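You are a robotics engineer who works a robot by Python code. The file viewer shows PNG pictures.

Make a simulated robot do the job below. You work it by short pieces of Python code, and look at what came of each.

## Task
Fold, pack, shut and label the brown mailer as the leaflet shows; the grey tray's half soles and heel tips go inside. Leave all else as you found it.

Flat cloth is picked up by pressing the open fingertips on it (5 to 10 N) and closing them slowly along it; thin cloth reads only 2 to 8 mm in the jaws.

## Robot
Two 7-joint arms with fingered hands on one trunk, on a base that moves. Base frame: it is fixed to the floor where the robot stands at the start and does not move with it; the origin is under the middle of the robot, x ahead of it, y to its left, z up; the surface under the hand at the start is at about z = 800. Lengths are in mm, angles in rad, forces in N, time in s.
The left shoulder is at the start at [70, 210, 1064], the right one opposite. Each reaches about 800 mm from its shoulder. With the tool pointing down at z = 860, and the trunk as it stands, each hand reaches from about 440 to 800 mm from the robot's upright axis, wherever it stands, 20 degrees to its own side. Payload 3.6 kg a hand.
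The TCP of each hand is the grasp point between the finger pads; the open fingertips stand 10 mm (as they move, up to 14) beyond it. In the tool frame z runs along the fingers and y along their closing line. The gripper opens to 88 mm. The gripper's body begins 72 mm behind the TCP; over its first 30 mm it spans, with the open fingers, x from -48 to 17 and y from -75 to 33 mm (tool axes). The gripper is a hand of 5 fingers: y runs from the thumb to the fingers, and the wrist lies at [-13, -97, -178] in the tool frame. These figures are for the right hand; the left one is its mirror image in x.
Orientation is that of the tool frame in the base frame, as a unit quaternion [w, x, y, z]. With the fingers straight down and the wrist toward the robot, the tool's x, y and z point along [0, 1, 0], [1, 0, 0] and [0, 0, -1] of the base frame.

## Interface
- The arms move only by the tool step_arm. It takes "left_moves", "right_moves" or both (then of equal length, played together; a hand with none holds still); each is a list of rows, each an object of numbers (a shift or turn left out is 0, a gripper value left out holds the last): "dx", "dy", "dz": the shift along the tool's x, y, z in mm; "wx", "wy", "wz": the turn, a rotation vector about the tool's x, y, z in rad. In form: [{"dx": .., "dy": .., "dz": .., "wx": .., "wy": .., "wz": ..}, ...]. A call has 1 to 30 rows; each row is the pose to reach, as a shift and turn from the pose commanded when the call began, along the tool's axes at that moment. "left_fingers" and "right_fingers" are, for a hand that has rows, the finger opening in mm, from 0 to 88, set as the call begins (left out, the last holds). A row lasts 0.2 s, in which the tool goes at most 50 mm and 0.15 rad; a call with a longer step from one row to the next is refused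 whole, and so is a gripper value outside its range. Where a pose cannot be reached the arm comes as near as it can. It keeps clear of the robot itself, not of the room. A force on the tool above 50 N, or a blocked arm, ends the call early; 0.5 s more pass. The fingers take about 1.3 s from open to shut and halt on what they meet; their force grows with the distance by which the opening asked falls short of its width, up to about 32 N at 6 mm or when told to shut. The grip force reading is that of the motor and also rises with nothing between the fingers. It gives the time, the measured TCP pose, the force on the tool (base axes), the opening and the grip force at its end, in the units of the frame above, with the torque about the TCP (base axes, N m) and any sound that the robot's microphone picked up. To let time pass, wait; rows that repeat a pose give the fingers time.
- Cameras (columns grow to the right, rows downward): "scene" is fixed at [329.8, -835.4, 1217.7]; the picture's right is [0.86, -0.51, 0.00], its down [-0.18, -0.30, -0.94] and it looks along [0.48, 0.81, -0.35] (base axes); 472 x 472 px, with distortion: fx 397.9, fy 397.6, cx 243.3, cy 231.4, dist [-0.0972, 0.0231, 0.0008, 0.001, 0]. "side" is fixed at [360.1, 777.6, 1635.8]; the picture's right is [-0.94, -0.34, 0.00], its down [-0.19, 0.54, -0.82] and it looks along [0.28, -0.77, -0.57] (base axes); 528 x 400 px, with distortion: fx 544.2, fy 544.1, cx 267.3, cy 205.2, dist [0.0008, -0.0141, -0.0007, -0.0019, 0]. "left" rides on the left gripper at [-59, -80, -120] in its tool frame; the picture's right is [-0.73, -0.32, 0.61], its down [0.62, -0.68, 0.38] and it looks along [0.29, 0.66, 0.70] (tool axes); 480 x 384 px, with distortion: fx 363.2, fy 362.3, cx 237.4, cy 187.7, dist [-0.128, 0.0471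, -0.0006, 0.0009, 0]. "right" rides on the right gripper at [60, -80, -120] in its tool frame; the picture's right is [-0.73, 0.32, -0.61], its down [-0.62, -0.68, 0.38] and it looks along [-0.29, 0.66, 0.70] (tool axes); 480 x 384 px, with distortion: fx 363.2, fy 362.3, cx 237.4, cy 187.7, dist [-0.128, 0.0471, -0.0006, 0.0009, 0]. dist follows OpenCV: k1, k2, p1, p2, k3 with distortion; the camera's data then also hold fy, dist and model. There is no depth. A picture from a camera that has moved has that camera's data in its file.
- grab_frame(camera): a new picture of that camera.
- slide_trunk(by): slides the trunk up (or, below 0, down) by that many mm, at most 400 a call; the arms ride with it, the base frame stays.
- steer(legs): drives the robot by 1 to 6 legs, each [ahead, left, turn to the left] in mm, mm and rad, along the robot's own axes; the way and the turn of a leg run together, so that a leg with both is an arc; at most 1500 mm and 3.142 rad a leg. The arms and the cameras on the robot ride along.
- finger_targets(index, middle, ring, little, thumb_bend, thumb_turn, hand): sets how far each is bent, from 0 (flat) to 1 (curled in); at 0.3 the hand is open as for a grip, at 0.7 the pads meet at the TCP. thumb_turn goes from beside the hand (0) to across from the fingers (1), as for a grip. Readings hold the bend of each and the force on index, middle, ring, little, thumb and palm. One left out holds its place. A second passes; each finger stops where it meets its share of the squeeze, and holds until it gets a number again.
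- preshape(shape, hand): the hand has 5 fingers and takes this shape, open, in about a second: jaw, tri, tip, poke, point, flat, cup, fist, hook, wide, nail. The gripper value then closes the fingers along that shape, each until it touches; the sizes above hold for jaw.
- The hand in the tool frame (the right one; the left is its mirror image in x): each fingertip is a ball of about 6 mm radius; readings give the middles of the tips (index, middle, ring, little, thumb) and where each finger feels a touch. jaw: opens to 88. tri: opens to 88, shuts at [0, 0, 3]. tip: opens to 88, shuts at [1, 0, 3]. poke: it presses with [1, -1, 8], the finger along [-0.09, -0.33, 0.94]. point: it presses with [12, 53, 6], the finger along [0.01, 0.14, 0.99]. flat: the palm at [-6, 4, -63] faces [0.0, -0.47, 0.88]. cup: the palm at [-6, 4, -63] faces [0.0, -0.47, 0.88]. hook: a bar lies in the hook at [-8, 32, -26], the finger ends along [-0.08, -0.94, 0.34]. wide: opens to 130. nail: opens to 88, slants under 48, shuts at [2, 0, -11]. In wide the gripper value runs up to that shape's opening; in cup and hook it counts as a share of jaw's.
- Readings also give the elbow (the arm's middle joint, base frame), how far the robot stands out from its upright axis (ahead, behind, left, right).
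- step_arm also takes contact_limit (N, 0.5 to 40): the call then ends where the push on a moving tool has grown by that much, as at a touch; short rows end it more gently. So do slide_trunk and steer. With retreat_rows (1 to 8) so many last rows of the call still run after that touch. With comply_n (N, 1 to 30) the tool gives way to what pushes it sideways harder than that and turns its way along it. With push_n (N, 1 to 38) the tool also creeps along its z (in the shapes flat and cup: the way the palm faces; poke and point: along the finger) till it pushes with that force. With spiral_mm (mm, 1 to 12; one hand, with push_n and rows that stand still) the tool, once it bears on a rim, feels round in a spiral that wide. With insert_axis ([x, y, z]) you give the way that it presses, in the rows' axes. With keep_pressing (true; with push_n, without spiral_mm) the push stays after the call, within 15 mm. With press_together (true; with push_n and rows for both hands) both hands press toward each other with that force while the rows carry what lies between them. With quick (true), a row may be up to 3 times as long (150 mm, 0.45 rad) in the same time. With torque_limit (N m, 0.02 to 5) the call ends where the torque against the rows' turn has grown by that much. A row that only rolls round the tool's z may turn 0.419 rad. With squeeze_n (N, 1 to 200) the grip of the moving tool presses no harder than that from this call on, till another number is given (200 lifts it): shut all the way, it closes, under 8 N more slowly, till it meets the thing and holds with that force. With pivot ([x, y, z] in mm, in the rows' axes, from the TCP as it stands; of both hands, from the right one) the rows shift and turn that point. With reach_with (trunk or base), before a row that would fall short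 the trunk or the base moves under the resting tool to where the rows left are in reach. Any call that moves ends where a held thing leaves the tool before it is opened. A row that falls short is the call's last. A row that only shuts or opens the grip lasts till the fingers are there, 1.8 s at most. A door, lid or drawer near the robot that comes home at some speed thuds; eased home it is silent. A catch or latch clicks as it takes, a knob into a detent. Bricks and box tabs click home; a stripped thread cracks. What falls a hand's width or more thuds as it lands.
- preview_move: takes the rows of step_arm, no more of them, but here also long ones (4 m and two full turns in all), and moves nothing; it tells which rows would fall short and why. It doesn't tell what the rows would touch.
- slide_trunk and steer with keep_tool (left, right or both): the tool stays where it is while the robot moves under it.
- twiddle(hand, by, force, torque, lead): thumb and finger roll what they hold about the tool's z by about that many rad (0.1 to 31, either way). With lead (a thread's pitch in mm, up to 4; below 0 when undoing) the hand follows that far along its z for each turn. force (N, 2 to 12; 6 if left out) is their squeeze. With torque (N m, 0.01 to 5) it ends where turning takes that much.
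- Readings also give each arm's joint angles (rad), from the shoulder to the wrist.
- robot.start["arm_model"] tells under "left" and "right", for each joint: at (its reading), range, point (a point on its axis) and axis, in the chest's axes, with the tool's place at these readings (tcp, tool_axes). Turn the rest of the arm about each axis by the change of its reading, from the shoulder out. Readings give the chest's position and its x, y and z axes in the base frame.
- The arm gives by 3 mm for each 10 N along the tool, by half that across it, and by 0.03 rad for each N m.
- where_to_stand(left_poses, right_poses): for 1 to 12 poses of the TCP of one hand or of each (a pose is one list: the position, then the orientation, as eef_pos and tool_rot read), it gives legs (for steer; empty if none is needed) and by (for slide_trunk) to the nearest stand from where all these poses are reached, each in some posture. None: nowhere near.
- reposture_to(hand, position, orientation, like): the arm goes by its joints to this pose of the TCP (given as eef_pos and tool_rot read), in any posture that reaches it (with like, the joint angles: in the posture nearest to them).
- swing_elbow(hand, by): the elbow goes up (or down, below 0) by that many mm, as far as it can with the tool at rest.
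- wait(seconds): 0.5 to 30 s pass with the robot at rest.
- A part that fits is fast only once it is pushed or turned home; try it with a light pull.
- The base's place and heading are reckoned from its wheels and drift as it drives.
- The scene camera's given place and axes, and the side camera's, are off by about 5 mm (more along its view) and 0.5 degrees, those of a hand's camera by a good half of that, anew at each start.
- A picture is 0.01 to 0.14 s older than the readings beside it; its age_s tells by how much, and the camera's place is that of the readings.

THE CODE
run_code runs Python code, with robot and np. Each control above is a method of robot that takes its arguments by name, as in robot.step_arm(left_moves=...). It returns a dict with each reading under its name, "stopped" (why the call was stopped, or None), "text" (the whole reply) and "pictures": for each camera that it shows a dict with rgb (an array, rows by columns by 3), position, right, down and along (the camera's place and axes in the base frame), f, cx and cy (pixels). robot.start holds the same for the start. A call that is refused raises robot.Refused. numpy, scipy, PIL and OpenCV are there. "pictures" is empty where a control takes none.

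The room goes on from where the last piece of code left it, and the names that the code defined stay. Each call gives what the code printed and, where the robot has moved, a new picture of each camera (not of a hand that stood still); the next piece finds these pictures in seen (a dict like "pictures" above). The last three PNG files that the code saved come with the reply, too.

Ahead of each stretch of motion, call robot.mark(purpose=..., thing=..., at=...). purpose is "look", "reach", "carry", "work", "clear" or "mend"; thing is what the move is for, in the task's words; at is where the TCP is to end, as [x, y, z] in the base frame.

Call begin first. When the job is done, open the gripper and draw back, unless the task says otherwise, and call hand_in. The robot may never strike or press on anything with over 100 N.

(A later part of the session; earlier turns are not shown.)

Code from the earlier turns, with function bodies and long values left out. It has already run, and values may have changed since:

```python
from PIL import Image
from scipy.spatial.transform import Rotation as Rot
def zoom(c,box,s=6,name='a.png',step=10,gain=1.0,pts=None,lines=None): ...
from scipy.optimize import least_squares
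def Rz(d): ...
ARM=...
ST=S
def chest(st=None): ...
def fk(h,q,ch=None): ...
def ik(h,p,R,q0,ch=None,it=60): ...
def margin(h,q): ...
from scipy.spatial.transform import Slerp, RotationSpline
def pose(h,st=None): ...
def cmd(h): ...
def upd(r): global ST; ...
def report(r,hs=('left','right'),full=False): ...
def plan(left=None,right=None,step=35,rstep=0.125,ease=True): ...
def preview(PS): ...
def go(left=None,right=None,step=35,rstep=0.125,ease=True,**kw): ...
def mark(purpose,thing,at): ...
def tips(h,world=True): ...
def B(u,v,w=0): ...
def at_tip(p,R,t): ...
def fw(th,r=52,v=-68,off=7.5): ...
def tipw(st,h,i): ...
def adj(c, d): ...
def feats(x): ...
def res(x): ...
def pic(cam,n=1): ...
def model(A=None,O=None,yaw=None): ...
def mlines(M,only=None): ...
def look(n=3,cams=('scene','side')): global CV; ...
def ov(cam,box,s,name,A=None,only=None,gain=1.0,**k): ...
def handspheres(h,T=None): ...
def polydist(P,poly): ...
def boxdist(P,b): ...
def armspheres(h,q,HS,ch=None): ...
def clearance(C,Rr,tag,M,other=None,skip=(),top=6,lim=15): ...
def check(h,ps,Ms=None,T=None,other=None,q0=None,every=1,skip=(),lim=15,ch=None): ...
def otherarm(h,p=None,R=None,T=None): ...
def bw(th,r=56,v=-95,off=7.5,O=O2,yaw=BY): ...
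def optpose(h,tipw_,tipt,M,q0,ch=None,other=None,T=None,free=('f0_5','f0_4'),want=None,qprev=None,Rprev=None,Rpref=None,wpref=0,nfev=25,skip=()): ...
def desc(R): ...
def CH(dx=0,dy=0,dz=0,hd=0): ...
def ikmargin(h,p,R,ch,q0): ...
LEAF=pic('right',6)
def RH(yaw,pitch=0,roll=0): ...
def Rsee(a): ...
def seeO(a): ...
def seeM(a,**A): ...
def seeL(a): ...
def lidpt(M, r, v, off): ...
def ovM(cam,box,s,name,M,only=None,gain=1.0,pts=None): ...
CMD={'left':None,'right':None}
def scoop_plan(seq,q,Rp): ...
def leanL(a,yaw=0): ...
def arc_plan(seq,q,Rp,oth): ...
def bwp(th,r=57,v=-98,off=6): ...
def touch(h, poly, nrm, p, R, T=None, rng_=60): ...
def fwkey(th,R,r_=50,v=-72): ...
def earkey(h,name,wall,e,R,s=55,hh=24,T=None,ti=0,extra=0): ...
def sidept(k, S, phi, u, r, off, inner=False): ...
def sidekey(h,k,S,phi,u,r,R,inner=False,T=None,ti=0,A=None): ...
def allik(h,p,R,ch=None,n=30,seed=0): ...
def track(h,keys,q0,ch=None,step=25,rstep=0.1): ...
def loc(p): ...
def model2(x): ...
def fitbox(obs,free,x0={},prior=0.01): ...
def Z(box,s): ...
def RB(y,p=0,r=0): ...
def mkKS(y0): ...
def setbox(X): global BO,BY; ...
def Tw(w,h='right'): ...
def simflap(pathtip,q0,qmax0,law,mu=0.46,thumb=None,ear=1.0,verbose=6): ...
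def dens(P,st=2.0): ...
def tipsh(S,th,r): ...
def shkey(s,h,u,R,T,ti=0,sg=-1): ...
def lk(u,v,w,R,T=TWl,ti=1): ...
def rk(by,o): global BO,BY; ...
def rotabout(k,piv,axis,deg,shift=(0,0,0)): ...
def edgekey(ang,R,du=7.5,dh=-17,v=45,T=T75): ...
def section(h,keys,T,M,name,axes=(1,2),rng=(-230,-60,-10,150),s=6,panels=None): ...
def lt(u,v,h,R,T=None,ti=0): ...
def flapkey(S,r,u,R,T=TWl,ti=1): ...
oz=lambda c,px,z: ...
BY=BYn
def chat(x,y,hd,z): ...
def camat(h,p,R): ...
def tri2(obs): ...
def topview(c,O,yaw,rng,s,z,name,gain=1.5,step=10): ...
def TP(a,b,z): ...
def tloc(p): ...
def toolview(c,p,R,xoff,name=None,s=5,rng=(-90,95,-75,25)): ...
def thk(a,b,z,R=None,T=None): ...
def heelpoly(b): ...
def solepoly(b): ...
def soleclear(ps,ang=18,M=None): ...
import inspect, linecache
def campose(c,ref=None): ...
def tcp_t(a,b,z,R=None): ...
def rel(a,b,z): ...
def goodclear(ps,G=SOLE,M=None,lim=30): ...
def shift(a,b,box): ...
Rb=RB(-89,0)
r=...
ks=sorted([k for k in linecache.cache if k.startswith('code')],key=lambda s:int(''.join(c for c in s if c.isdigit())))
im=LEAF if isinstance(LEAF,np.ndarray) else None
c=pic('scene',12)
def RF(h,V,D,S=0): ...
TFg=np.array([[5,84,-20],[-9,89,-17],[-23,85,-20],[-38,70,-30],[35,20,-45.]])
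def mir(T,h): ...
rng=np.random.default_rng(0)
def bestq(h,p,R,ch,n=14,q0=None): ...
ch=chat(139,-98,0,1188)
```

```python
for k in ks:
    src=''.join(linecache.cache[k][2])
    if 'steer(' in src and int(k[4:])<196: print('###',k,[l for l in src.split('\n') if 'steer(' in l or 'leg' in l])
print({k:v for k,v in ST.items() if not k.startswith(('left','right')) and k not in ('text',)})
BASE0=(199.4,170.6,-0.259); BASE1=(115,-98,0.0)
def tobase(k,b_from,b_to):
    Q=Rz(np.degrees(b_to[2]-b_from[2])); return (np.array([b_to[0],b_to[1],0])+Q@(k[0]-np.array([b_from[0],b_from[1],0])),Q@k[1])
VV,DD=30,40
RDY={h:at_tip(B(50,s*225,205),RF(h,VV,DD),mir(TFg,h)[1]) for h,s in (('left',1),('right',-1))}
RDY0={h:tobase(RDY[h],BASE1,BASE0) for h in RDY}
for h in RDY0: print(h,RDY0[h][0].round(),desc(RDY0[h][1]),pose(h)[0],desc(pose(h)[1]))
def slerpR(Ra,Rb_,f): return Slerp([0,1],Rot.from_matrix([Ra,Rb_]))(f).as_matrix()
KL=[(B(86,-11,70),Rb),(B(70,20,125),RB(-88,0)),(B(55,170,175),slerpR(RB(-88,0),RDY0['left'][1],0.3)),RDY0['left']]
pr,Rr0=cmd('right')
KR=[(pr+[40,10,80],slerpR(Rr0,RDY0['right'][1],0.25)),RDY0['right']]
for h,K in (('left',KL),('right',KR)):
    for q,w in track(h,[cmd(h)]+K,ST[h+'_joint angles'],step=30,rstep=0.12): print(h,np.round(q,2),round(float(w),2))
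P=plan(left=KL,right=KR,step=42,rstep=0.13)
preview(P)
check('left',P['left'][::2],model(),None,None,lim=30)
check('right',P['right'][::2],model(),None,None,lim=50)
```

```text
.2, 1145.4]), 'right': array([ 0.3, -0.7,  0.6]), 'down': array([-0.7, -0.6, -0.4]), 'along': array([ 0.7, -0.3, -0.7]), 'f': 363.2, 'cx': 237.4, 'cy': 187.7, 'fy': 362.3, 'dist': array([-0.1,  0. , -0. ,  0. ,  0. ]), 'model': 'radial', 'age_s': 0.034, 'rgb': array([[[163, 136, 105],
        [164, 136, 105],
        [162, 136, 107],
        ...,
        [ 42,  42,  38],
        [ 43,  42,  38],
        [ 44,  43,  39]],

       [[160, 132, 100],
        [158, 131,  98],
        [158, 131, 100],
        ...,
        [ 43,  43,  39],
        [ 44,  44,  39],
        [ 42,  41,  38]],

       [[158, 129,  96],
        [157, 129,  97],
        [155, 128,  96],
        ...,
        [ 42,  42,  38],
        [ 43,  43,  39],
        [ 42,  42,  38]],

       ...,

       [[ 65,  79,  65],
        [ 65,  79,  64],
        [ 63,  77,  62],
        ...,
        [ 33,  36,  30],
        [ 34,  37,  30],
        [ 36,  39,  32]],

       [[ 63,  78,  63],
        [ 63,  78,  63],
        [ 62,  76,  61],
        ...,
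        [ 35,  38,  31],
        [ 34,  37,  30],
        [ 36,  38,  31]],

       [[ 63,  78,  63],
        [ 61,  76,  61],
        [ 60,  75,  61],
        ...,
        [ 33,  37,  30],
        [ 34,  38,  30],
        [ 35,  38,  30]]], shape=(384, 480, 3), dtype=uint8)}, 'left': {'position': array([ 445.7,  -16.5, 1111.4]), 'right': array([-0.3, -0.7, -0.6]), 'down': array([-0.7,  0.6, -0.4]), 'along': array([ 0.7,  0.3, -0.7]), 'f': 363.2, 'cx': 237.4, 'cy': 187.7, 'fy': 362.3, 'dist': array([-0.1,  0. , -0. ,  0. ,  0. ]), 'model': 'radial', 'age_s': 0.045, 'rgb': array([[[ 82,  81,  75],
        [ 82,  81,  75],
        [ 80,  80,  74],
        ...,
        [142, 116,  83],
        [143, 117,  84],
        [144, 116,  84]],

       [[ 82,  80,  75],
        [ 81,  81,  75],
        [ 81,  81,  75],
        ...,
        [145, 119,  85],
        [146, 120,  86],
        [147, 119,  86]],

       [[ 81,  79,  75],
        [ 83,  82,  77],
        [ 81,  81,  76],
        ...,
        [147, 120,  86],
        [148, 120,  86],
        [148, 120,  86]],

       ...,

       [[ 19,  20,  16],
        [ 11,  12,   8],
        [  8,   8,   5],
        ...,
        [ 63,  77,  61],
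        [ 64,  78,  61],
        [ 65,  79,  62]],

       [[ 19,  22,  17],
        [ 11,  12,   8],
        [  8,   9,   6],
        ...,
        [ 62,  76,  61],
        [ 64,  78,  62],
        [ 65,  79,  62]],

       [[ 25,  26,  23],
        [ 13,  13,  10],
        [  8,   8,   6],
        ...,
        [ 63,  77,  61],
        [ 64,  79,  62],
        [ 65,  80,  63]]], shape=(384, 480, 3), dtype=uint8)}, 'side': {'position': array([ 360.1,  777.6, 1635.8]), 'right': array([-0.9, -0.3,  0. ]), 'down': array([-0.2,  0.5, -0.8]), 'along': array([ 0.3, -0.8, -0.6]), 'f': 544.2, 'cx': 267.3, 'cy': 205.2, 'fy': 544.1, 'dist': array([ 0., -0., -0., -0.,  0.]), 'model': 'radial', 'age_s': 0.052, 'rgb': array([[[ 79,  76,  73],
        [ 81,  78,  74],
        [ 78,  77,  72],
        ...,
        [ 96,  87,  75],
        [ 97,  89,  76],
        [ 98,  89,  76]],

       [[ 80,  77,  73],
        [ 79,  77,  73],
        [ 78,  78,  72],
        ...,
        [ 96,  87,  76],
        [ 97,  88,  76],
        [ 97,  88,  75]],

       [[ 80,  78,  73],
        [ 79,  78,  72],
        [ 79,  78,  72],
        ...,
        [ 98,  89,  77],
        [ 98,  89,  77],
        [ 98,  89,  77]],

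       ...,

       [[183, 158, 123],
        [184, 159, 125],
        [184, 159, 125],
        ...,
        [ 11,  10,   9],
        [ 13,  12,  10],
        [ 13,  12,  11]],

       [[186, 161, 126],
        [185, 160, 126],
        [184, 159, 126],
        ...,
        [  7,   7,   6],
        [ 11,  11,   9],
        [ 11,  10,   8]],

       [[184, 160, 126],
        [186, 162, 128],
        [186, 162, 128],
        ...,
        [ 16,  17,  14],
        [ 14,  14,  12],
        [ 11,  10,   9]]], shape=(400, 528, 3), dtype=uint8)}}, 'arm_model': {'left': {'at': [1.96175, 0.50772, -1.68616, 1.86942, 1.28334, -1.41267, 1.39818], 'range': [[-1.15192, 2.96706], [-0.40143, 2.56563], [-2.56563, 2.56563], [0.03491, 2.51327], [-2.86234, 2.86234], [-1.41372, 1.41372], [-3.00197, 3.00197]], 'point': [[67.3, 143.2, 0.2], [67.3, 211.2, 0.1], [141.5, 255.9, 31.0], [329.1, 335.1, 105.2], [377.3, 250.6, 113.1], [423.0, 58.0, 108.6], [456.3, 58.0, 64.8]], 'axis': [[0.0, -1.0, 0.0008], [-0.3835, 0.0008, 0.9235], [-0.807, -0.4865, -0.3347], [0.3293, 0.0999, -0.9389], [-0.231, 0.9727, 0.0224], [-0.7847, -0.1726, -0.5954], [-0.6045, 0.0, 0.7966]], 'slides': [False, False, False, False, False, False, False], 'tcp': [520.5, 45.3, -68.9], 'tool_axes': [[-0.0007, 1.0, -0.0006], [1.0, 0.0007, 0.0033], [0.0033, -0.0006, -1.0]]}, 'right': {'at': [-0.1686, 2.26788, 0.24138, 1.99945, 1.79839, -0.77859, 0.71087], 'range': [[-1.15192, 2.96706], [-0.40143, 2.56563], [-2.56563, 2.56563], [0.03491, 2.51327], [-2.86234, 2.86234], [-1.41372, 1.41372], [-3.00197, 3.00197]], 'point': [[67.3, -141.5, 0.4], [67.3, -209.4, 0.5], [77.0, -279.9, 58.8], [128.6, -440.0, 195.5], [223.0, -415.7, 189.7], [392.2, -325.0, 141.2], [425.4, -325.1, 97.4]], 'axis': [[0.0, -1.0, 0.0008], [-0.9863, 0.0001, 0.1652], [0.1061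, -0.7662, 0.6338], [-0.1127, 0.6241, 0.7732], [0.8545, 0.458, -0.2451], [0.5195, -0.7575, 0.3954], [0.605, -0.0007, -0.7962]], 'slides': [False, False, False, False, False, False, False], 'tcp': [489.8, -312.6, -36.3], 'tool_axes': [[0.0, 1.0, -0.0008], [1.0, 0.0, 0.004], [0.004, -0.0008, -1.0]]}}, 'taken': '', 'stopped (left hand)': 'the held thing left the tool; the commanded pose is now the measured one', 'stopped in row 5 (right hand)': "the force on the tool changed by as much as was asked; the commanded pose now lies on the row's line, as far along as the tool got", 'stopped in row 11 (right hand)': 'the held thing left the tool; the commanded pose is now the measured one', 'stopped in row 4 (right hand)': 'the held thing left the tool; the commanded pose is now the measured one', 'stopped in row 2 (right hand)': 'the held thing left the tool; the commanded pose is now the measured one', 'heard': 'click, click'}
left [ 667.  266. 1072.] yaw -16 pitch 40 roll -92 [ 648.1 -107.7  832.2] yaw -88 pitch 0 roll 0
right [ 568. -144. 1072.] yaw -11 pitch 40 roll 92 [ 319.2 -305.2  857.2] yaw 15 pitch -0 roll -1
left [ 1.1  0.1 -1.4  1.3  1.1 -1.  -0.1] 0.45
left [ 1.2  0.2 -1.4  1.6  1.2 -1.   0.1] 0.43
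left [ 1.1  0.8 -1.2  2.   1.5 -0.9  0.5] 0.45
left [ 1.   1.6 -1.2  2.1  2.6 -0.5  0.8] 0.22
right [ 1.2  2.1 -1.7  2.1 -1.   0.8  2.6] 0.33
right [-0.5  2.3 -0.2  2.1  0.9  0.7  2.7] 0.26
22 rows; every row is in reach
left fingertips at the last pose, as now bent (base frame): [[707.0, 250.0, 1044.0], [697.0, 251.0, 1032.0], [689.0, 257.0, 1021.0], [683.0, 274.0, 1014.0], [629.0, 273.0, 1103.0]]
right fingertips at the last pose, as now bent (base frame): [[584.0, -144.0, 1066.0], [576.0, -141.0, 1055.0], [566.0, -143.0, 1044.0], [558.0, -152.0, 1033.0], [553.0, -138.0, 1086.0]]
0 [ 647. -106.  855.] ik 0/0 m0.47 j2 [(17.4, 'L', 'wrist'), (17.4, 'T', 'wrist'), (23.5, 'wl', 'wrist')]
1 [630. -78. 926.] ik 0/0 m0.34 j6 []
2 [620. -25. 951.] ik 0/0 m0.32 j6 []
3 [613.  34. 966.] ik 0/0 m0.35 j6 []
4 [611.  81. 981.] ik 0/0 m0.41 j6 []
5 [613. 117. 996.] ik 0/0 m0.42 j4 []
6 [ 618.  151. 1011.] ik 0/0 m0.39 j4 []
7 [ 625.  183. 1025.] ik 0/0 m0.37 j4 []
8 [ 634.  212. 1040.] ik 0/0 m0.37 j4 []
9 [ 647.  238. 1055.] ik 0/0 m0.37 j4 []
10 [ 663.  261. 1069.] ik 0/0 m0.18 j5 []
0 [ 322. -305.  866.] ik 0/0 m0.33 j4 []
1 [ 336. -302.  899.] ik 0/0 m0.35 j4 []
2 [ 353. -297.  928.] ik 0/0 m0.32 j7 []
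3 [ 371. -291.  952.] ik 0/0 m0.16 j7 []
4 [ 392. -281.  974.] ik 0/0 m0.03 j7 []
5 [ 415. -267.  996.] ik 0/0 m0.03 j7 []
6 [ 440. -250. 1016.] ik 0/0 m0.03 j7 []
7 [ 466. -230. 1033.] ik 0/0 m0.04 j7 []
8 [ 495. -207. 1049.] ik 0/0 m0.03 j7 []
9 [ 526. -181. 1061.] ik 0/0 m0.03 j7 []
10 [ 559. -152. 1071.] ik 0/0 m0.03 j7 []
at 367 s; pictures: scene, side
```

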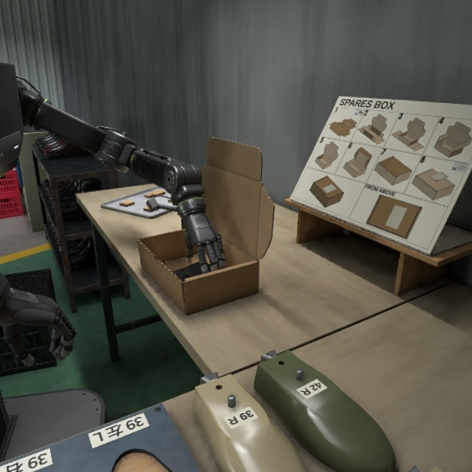

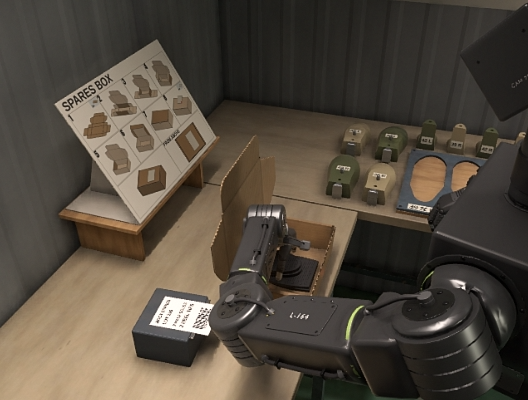

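```python
ch1=chat(BASE1[0],BASE1[1],0,1188)
def wingkeys(h,V=VV,D=DD,T=None):
    s=1 if h=='left' else -1; T=mir(TFg,h) if T is None else T
    return [at_tip(B(u,s*v,w),RF(h,V,D+dD),T[1]) for u,v,w,dD in ((50,225,205,0),(185,195,180,0),(178,172,175,0),(120,150,175,0),(112,116,175,0),(62,116,112,0),(62,170,125,0))]
for h in ('left','right'):
    K=wingkeys(h)
    for m,q in bestq(h,*K[0],ch1,16)[:5]:
        o=track(h,K,q,ch1,step=40,rstep=0.15); print(h,m,q,'->',[round(float(w),2) for _,w in o],np.round(o[3][0],2).tolist(),np.round(o[4][0],2).tolist())
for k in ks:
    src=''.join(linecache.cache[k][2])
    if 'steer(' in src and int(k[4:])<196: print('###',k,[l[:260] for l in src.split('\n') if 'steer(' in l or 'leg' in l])
print([k for k in r.keys()])
```

```text
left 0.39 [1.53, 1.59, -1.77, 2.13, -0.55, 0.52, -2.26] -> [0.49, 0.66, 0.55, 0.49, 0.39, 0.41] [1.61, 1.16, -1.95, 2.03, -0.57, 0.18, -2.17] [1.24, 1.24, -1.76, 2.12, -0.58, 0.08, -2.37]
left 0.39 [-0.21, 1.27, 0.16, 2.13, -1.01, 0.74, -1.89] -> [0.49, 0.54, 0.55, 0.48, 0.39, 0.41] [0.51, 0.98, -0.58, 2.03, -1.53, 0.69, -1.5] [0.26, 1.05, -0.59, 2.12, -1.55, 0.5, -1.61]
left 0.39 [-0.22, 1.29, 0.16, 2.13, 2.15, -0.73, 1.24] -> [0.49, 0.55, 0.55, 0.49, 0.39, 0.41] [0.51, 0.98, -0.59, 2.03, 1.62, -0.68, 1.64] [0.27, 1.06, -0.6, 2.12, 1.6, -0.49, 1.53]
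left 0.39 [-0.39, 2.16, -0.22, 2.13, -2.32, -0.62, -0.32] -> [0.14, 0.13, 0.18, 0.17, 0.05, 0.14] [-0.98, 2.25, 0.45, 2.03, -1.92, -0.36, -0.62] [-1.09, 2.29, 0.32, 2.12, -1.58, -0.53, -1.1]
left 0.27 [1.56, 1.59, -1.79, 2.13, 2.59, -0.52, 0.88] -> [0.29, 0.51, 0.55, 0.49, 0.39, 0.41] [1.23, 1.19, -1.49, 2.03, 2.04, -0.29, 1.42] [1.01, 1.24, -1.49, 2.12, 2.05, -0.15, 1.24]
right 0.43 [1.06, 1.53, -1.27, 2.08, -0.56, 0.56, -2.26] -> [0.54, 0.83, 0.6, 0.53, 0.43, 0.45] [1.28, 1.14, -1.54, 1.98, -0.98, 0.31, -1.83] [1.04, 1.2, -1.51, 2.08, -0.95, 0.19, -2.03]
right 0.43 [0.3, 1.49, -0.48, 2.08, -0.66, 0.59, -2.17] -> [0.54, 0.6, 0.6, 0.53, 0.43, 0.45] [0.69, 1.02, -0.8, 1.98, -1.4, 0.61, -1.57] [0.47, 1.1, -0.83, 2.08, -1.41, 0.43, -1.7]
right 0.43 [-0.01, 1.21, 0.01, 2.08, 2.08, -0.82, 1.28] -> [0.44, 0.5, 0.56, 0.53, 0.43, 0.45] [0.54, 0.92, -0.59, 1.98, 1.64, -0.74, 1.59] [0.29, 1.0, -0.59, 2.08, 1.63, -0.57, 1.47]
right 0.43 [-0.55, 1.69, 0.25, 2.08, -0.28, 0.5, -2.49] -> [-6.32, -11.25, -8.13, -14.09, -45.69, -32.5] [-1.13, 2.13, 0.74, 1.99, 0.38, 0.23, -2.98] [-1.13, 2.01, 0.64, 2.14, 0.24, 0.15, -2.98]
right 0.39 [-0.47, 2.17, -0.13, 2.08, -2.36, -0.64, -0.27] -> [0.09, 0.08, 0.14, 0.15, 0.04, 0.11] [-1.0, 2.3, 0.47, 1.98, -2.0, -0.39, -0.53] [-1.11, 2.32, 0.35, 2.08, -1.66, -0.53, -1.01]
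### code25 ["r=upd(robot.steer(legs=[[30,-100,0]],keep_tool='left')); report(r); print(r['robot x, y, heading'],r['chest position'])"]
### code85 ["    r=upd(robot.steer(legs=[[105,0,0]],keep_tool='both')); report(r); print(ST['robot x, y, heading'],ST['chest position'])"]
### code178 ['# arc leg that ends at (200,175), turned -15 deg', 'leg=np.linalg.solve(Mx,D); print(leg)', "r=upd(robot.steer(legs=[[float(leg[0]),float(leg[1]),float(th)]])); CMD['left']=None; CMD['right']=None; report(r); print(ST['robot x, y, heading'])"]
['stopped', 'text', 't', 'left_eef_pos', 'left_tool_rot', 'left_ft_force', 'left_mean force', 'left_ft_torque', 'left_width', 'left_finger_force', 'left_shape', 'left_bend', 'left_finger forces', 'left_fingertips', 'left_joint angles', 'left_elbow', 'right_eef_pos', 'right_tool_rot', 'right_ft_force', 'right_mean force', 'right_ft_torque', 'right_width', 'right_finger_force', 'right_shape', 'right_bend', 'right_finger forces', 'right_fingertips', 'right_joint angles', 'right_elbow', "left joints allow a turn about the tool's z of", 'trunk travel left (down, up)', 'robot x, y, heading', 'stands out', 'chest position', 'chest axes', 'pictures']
at 367 s; pictures: none, as the robot has not moved
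```

```python
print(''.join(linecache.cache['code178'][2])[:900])
qR0=np.array(ST['right_joint angles'])
kR=(RDY0['right'][0]+[-25,-15,0],RDY0['right'][1])
for like in ([0.5,1.35,-0.65,2.08,2.3,-0.65,1.1],[1.06,1.53,-1.27,2.08,2.5,-0.56,0.9]):
    qT,ep,er,_=ik('right',*kR,np.array(like)); print(qT.round(2),ep,er)
    HS=handspheres('right')
    for f in np.linspace(0,1,9):
        q=qR0+(qT-qR0)*f; C,Rr,tag,P_,Rm,pts=armspheres('right',q,HS)
        print('  ',P_.round(),desc(Rm),pts[3].round(),clearance(C,Rr,tag,model(),lim=90,top=2))
```

```text
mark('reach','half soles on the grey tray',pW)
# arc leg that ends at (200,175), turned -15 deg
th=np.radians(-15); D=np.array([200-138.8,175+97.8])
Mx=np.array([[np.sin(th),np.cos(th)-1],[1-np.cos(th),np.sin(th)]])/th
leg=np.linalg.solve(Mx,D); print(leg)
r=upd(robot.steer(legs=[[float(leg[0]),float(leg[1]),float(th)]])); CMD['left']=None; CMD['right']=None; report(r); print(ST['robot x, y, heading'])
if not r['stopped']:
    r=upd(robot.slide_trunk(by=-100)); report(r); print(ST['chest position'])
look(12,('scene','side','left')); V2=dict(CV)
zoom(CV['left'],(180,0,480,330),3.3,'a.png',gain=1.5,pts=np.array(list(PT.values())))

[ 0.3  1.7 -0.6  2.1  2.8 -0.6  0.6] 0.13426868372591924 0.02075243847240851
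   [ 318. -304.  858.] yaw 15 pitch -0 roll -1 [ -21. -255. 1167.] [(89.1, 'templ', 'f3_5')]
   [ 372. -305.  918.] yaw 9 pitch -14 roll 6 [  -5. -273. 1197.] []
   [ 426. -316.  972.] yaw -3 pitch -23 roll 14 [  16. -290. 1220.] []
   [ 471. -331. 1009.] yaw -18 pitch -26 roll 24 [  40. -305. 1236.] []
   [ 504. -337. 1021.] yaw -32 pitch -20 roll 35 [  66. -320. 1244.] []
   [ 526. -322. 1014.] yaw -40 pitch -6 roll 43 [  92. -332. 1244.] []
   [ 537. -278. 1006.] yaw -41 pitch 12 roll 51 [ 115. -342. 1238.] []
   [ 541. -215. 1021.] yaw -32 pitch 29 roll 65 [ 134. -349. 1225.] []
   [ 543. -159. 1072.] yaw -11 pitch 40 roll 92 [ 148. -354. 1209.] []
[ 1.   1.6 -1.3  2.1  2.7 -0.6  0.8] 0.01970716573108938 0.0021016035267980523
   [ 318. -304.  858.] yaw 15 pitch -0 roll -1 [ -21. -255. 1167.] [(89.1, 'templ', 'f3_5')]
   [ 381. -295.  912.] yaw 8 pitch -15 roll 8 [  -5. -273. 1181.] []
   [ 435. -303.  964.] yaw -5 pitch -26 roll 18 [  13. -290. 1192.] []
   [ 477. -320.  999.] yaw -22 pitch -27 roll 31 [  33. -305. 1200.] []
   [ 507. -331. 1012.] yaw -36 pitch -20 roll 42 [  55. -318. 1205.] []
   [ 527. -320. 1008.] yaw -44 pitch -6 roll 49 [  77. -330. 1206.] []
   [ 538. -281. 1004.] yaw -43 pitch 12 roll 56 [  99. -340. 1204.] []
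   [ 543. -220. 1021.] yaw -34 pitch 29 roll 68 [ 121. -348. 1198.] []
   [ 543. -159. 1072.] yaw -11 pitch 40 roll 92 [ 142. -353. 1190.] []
at 367 s; pictures: none, as the robot has not moved
```

```python
mark('reach','brown mailer: left wing of the lid',RDY0['left'][0])
r=go(left=KL,step=45,rstep=0.14)
if not r['stopped']:
    mark('reach','brown mailer: right wing of the lid',RDY0['right'][0])
    qT=ik('right',*RDY0['right'],np.array([0.1,1.25,-0.1,2.08,2.1,-0.78,1.25]))[0]
    r=upd(robot.reposture_to(hand='right',position=[float(x) for x in RDY0['right'][0]],orientation=[float(x) for x in np.roll(Rot.from_matrix(RDY0['right'][1]).as_quat(),1)],like=[float(x) for x in qT])); CMD['right']=None; report(r,['right'])
print(ST['robot x, y, heading'],ST['stands out'],ST['chest position'])
look(3)
```

```text
t 372.1 stopped None [] {"left joints allow a turn about the tool's z of": [0.0, -1.047]}
  left [667.4, 264.3, 1071.0] F [-0.3, -0.3, 0.5] w 88.2 ff [0.0, 0.0, 0.0, 0.0, 0.0, 0.0]  err [ 0.3 -1.3 -1.4] 0.2deg q [0.39, 1.63, -0.67, 2.15, 2.72, -0.48, 0.76]
t 376.7 stopped None [] {}
  right [567.1, -143.9, 1073.2] F [-0.1, 1.1, 0.1] w 22.9 ff [0.0, 0.0, 0.1, 0.1, 0.1, 0.0]  q [-0.04, 1.26, 0.01, 2.09, 2.14, -0.78, 1.24]
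[199.4, 170.6, -0.259] [479.0, 267.0, 584.0, 576.0] [201.5, 168.4, 1188.3]
at 377 s; pictures: scene, right, left, side
```

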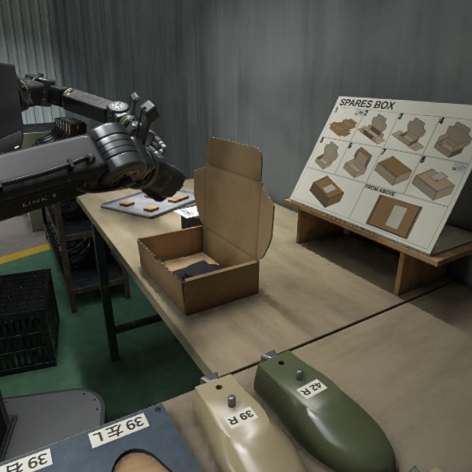

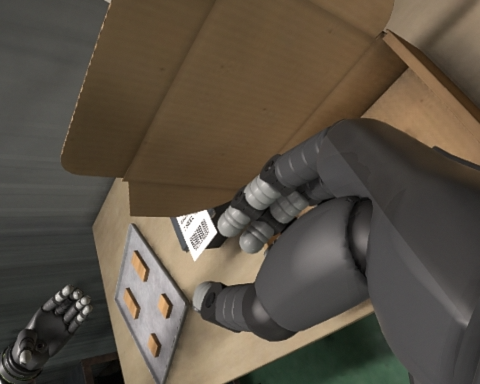

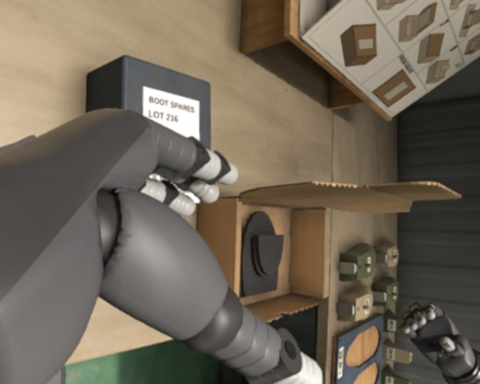

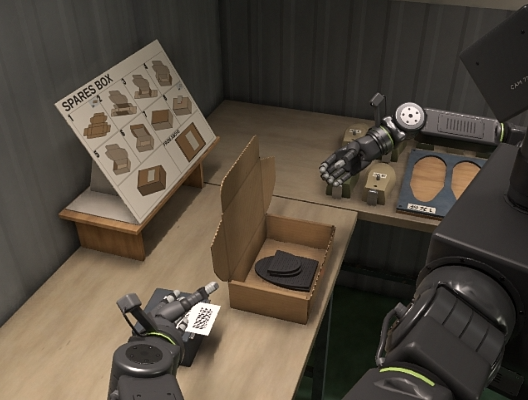

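```python
look(8,('scene','side','left','right')); V13=dict(CV)
th=0.259; D=(Rz(np.degrees(0.259))@np.array([115-199.4,-98-170.6,0]))[:2]
Mx=np.array([[np.sin(th),np.cos(th)-1],[1-np.cos(th),np.sin(th)]])/th
leg=np.linalg.solve(Mx,D); print(leg)
mark('reach','brown mailer: wings of the lid',RDY['left'][0])
r=upd(robot.steer(legs=[[float(leg[0]),float(leg[1]),float(th)]])); CMD['left']=None; CMD['right']=None; report(r); print(ST['robot x, y, heading'])
if not r['stopped']:
    for h in ('left','right'):
        r=upd(robot.preshape(shape='flat',hand=h)); print(h,np.round(ST[h+'_fingertips'],1).tolist(),ST[h+'_bend'],ST[h+'_width'])
look(8,('scene','side','left','right')); V14=dict(CV)
ov('left',(0,0,480,384),2,'a.png',gain=1.3)
ov('right',(0,0,480,384),2,'b.png',gain=1.3)
ov('side',(190,130,370,340),4.5,'c.png',gain=1.2)
```

```text
[ -49.1 -278. ]
t 379.1 stopped None [] {}
  left [541.4, 111.9, 1069.4] F [-0.3, -0.5, -1.1] w 88.2 ff [0.0, 0.1, 0.0, 0.0, 0.2, 0.0]  q [0.38, 1.64, -0.66, 2.15, 2.73, -0.47, 0.76]
  right [547.3, -308.2, 1071.5] F [-0.2, -0.6, 0.8] w 22.9 ff [0.0, 0.0, 0.0, 0.0, 0.0, 0.0]  q [-0.04, 1.26, 0.0, 2.09, 2.14, -0.78, 1.24]
[111.3, -97.8, -0.005]
left [[-9.6, 75.5, -15.3], [8.8, 85.0, -12.5], [27.3, 80.4, -18.4], [44.5, 61.1, -27.0], [-39.5, 44.1, -38.3]] [0.04, 0.04, 0.02, 0.05, 0.72, 0.14] 0.0
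right [[9.8, 77.0, -14.9], [-9.3, 87.1, -13.3], [-26.5, 78.8, -17.3], [-44.7, 57.4, -25.3], [39.2, 45.1, -38.0]] [0.05, 0.02, 0.03, 0.12, 0.72, 0.14] 80.6
at 381 s; pictures: scene, right, left, side, a.png, b.png, c.png
```

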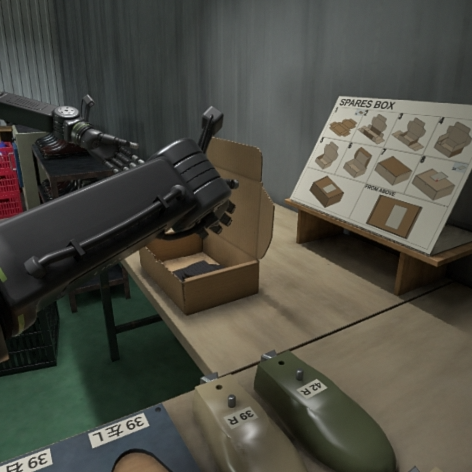

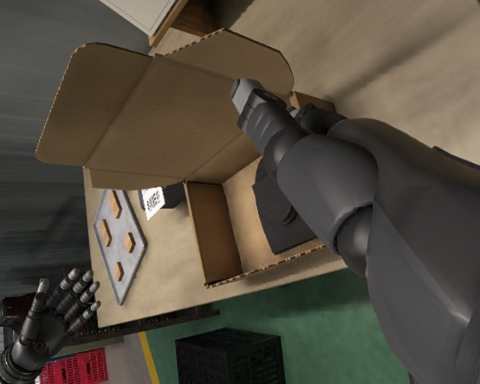

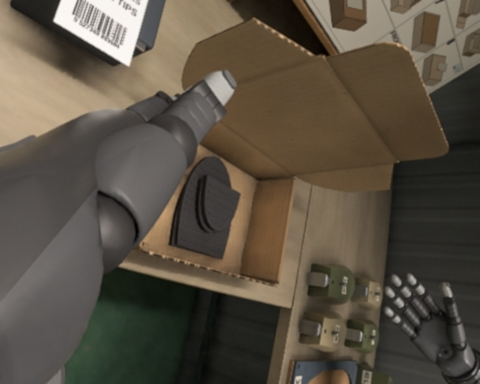

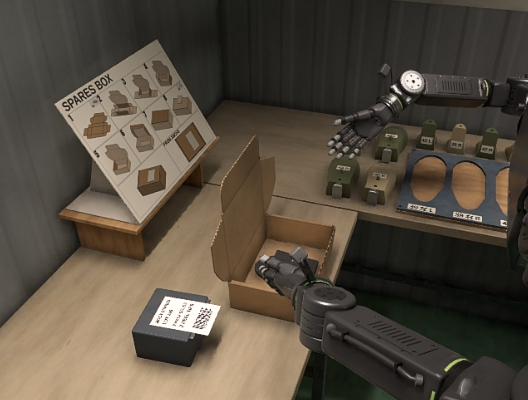

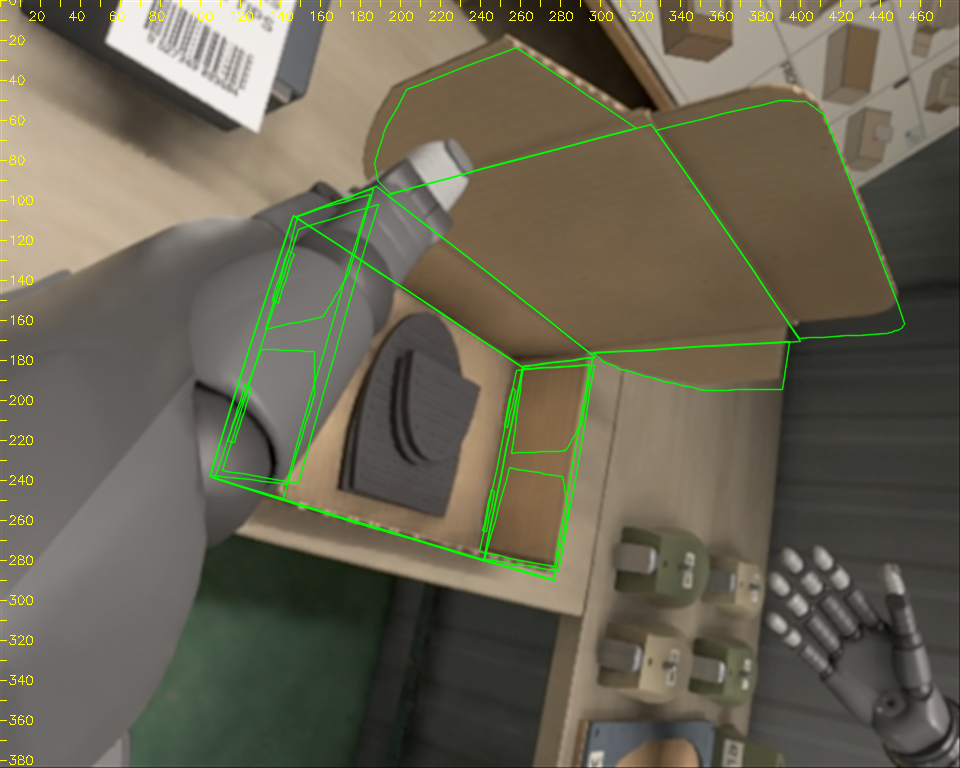

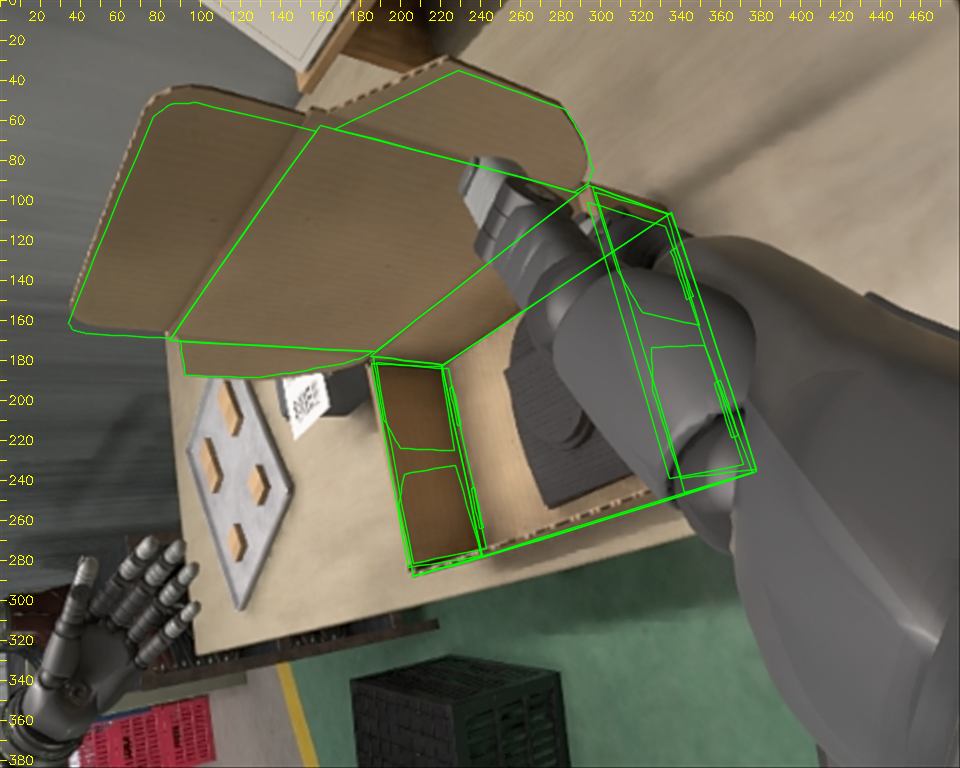

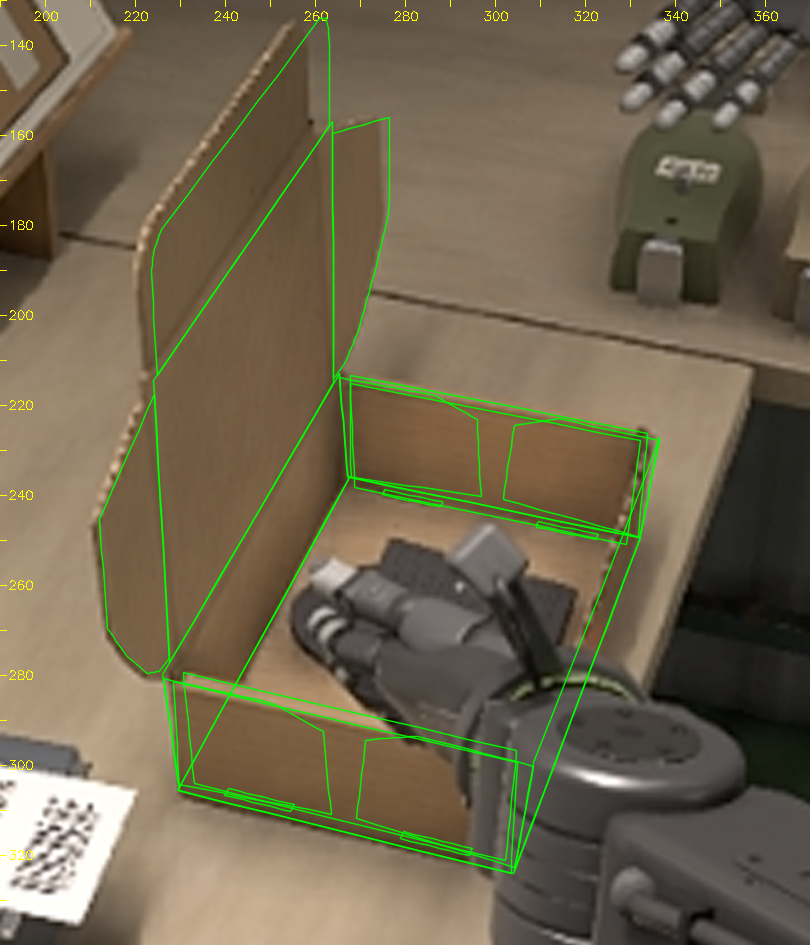

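```python
zoom(CV['left'],(170,0,470,300),3.4,'a.png',gain=1.5)
zoom(CV['right'],(20,0,320,300),3.4,'b.png',gain=1.5)
zoom(CV['side'],(200,125,350,335),4.8,'c.png',gain=1.3)
```

```text
at 381 s; pictures: a.png, b.png, c.png
```

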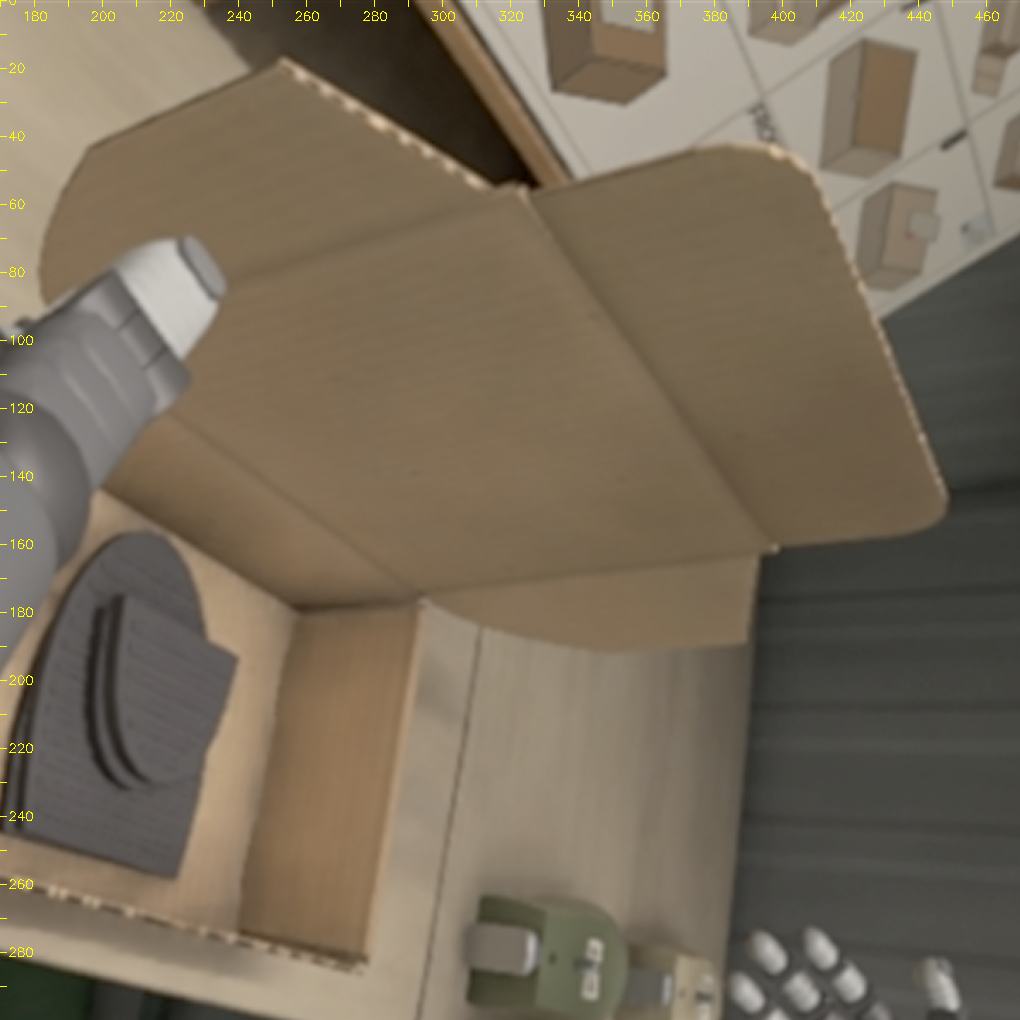

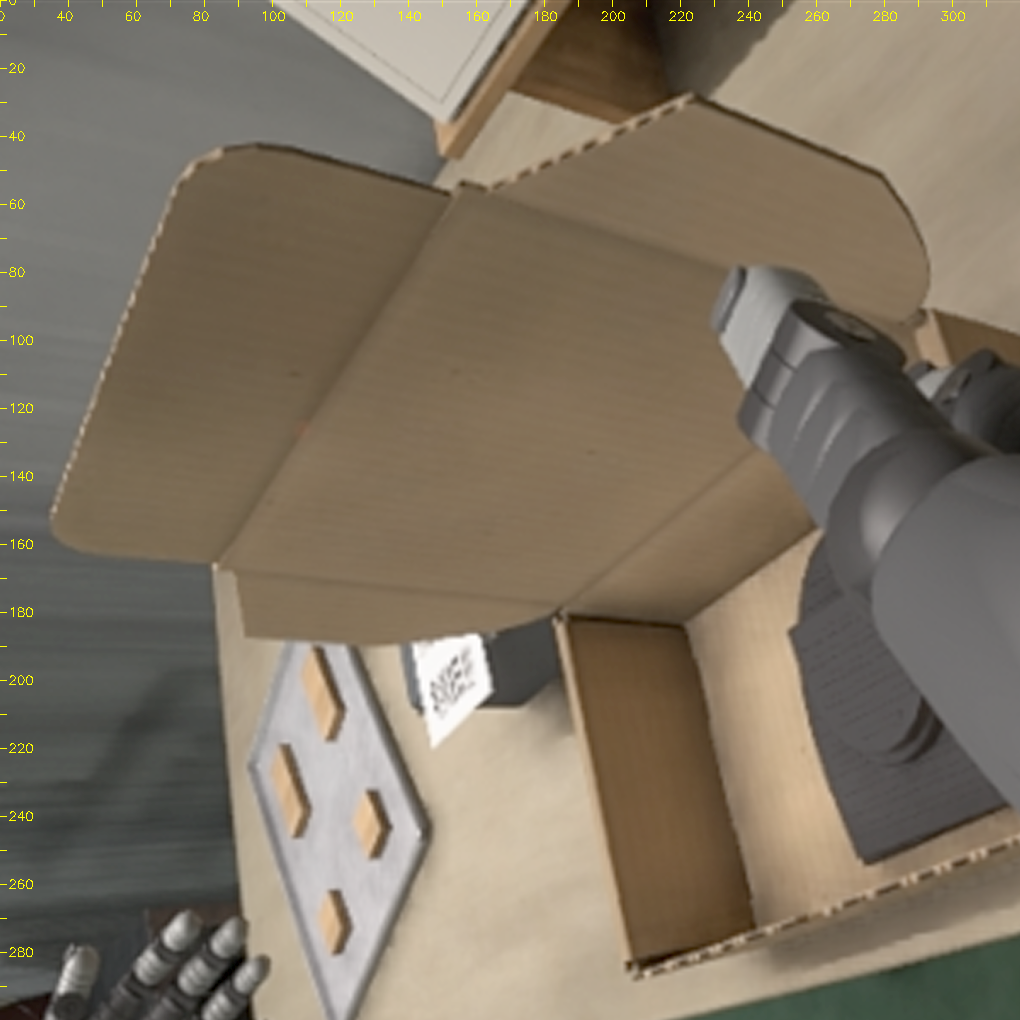

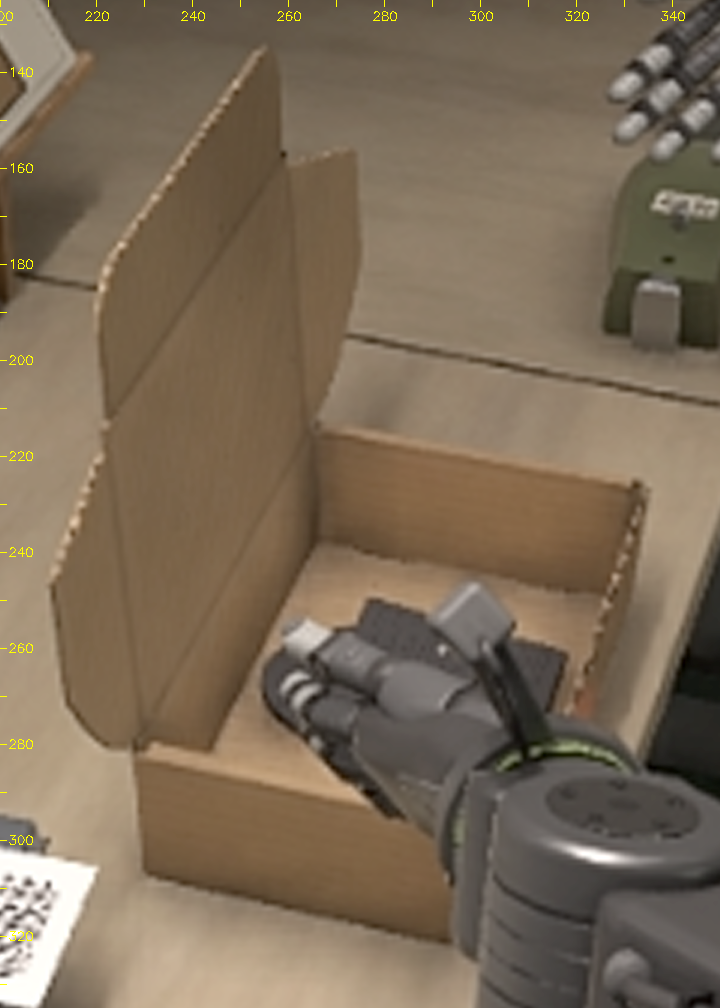

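```python
zl_=Z((170,0),3.4); zr_=Z((20,0),3.4); zs_=Z((200,125),4.8)
pairs={'wl5':(zl_(283,61),zr_(245,636),zs_(52,582)),'wr5':(zl_(747,641),zr_(692,96),zs_(356,149)),'Ltl':(zl_(524,187),zr_(214,566),zs_(106,423)),'Ltr':(zl_(777,549),zr_(461,185),zs_(285,153))}
for n,(a,b,c) in pairs.items():
    P_,e=tri2([(CV['left'],a),(CV['right'],b)]); P2,e2=tri2([(CV['left'],a),(CV['right'],b),(CV['side'],c)]); print(n,loc(P_).round(1),e.round(1),'|',loc(P2).round(1),e2.round(1))
obs=[('left','wl',5,zl_(283,61)),('left','wl',4,zl_(89,148)),('left','wr',5,zl_(747,641)),('left','L',1,zl_(524,187)),('left','L',2,zl_(777,549)),('left','F',2,zl_(364,970)),('left','Bk',2,zl_(427,598)),
('right','wr',5,zr_(692,96)),('right','wr',4,zr_(881,173)),('right','wl',5,zr_(245,636)),('right','L',1,zr_(214,566)),('right','L',2,zr_(461,185)),('right','F',1,zr_(634,976)),('right','Bk',1,zr_(558,611)),('right','Bk',2,zr_(921,313))]
X=fitbox(obs,['x','y','yaw','L','wl','wr','F','Bk'],prior=0.05)
M=model2(X); ovM('left',(170,0,470,300),3.4,'a.png',M,gain=1.5); ovM('right',(20,0,320,300),3.4,'b.png',M,gain=1.5); ovM('side',(200,125,350,335),4.8,'c.png',M,gain=1.3)
```

```text
wl5 [170.6 180.7 199.9] [ 0.1 -0.1  0.3  0.2] | [170.3 180.5 200.2] [ 0.5  0.2  0.1  0.4 -0.8  0.9]
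wr5 [ 167.  -171.9  201.5] [ 1.1 -0.9  0.6  0.5] | [ 166.3 -172.3  201.8] [ 1.4 -0.3  0.8  0.7 -1.5 -0.3]
Ltl [174.2 117.9 229.2] [ 0.5 -0.4  0.9  0.6] | [173.9 117.4 229.5] [ 1.1  0.2  0.8  0.6 -1.2  1.5]
Ltr [ 180.2 -110.7  229.1] [ 1.1 -0.7  0.7  0.5] | [ 179.7 -111.2  229.3] [ 1.3 -0.2  0.8  0.6 -1.   0.1]
{'x': 555.0, 'y': -97.2, 'yaw': 2.5, 'L': 5.3, 'wl': 1.2, 'wr': 11.2, 'F': 92.3, 'Bk': 81.7}
[[0.5, 0.2], [1.0, -0.1], [0.3, -0.6], [-0.3, -0.4], [0.2, -0.1], [0.5, 0.0], [0.2, -0.1], [0.0, 0.2], [-0.6, 0.1], [-0.0, 0.1], [0.4, 0.3], [0.5, 0.3], [-0.4, 0.2], [0.1, 0.2], [0.2, -0.0]]
at 381 s; pictures: a.png, b.png, c.png
```

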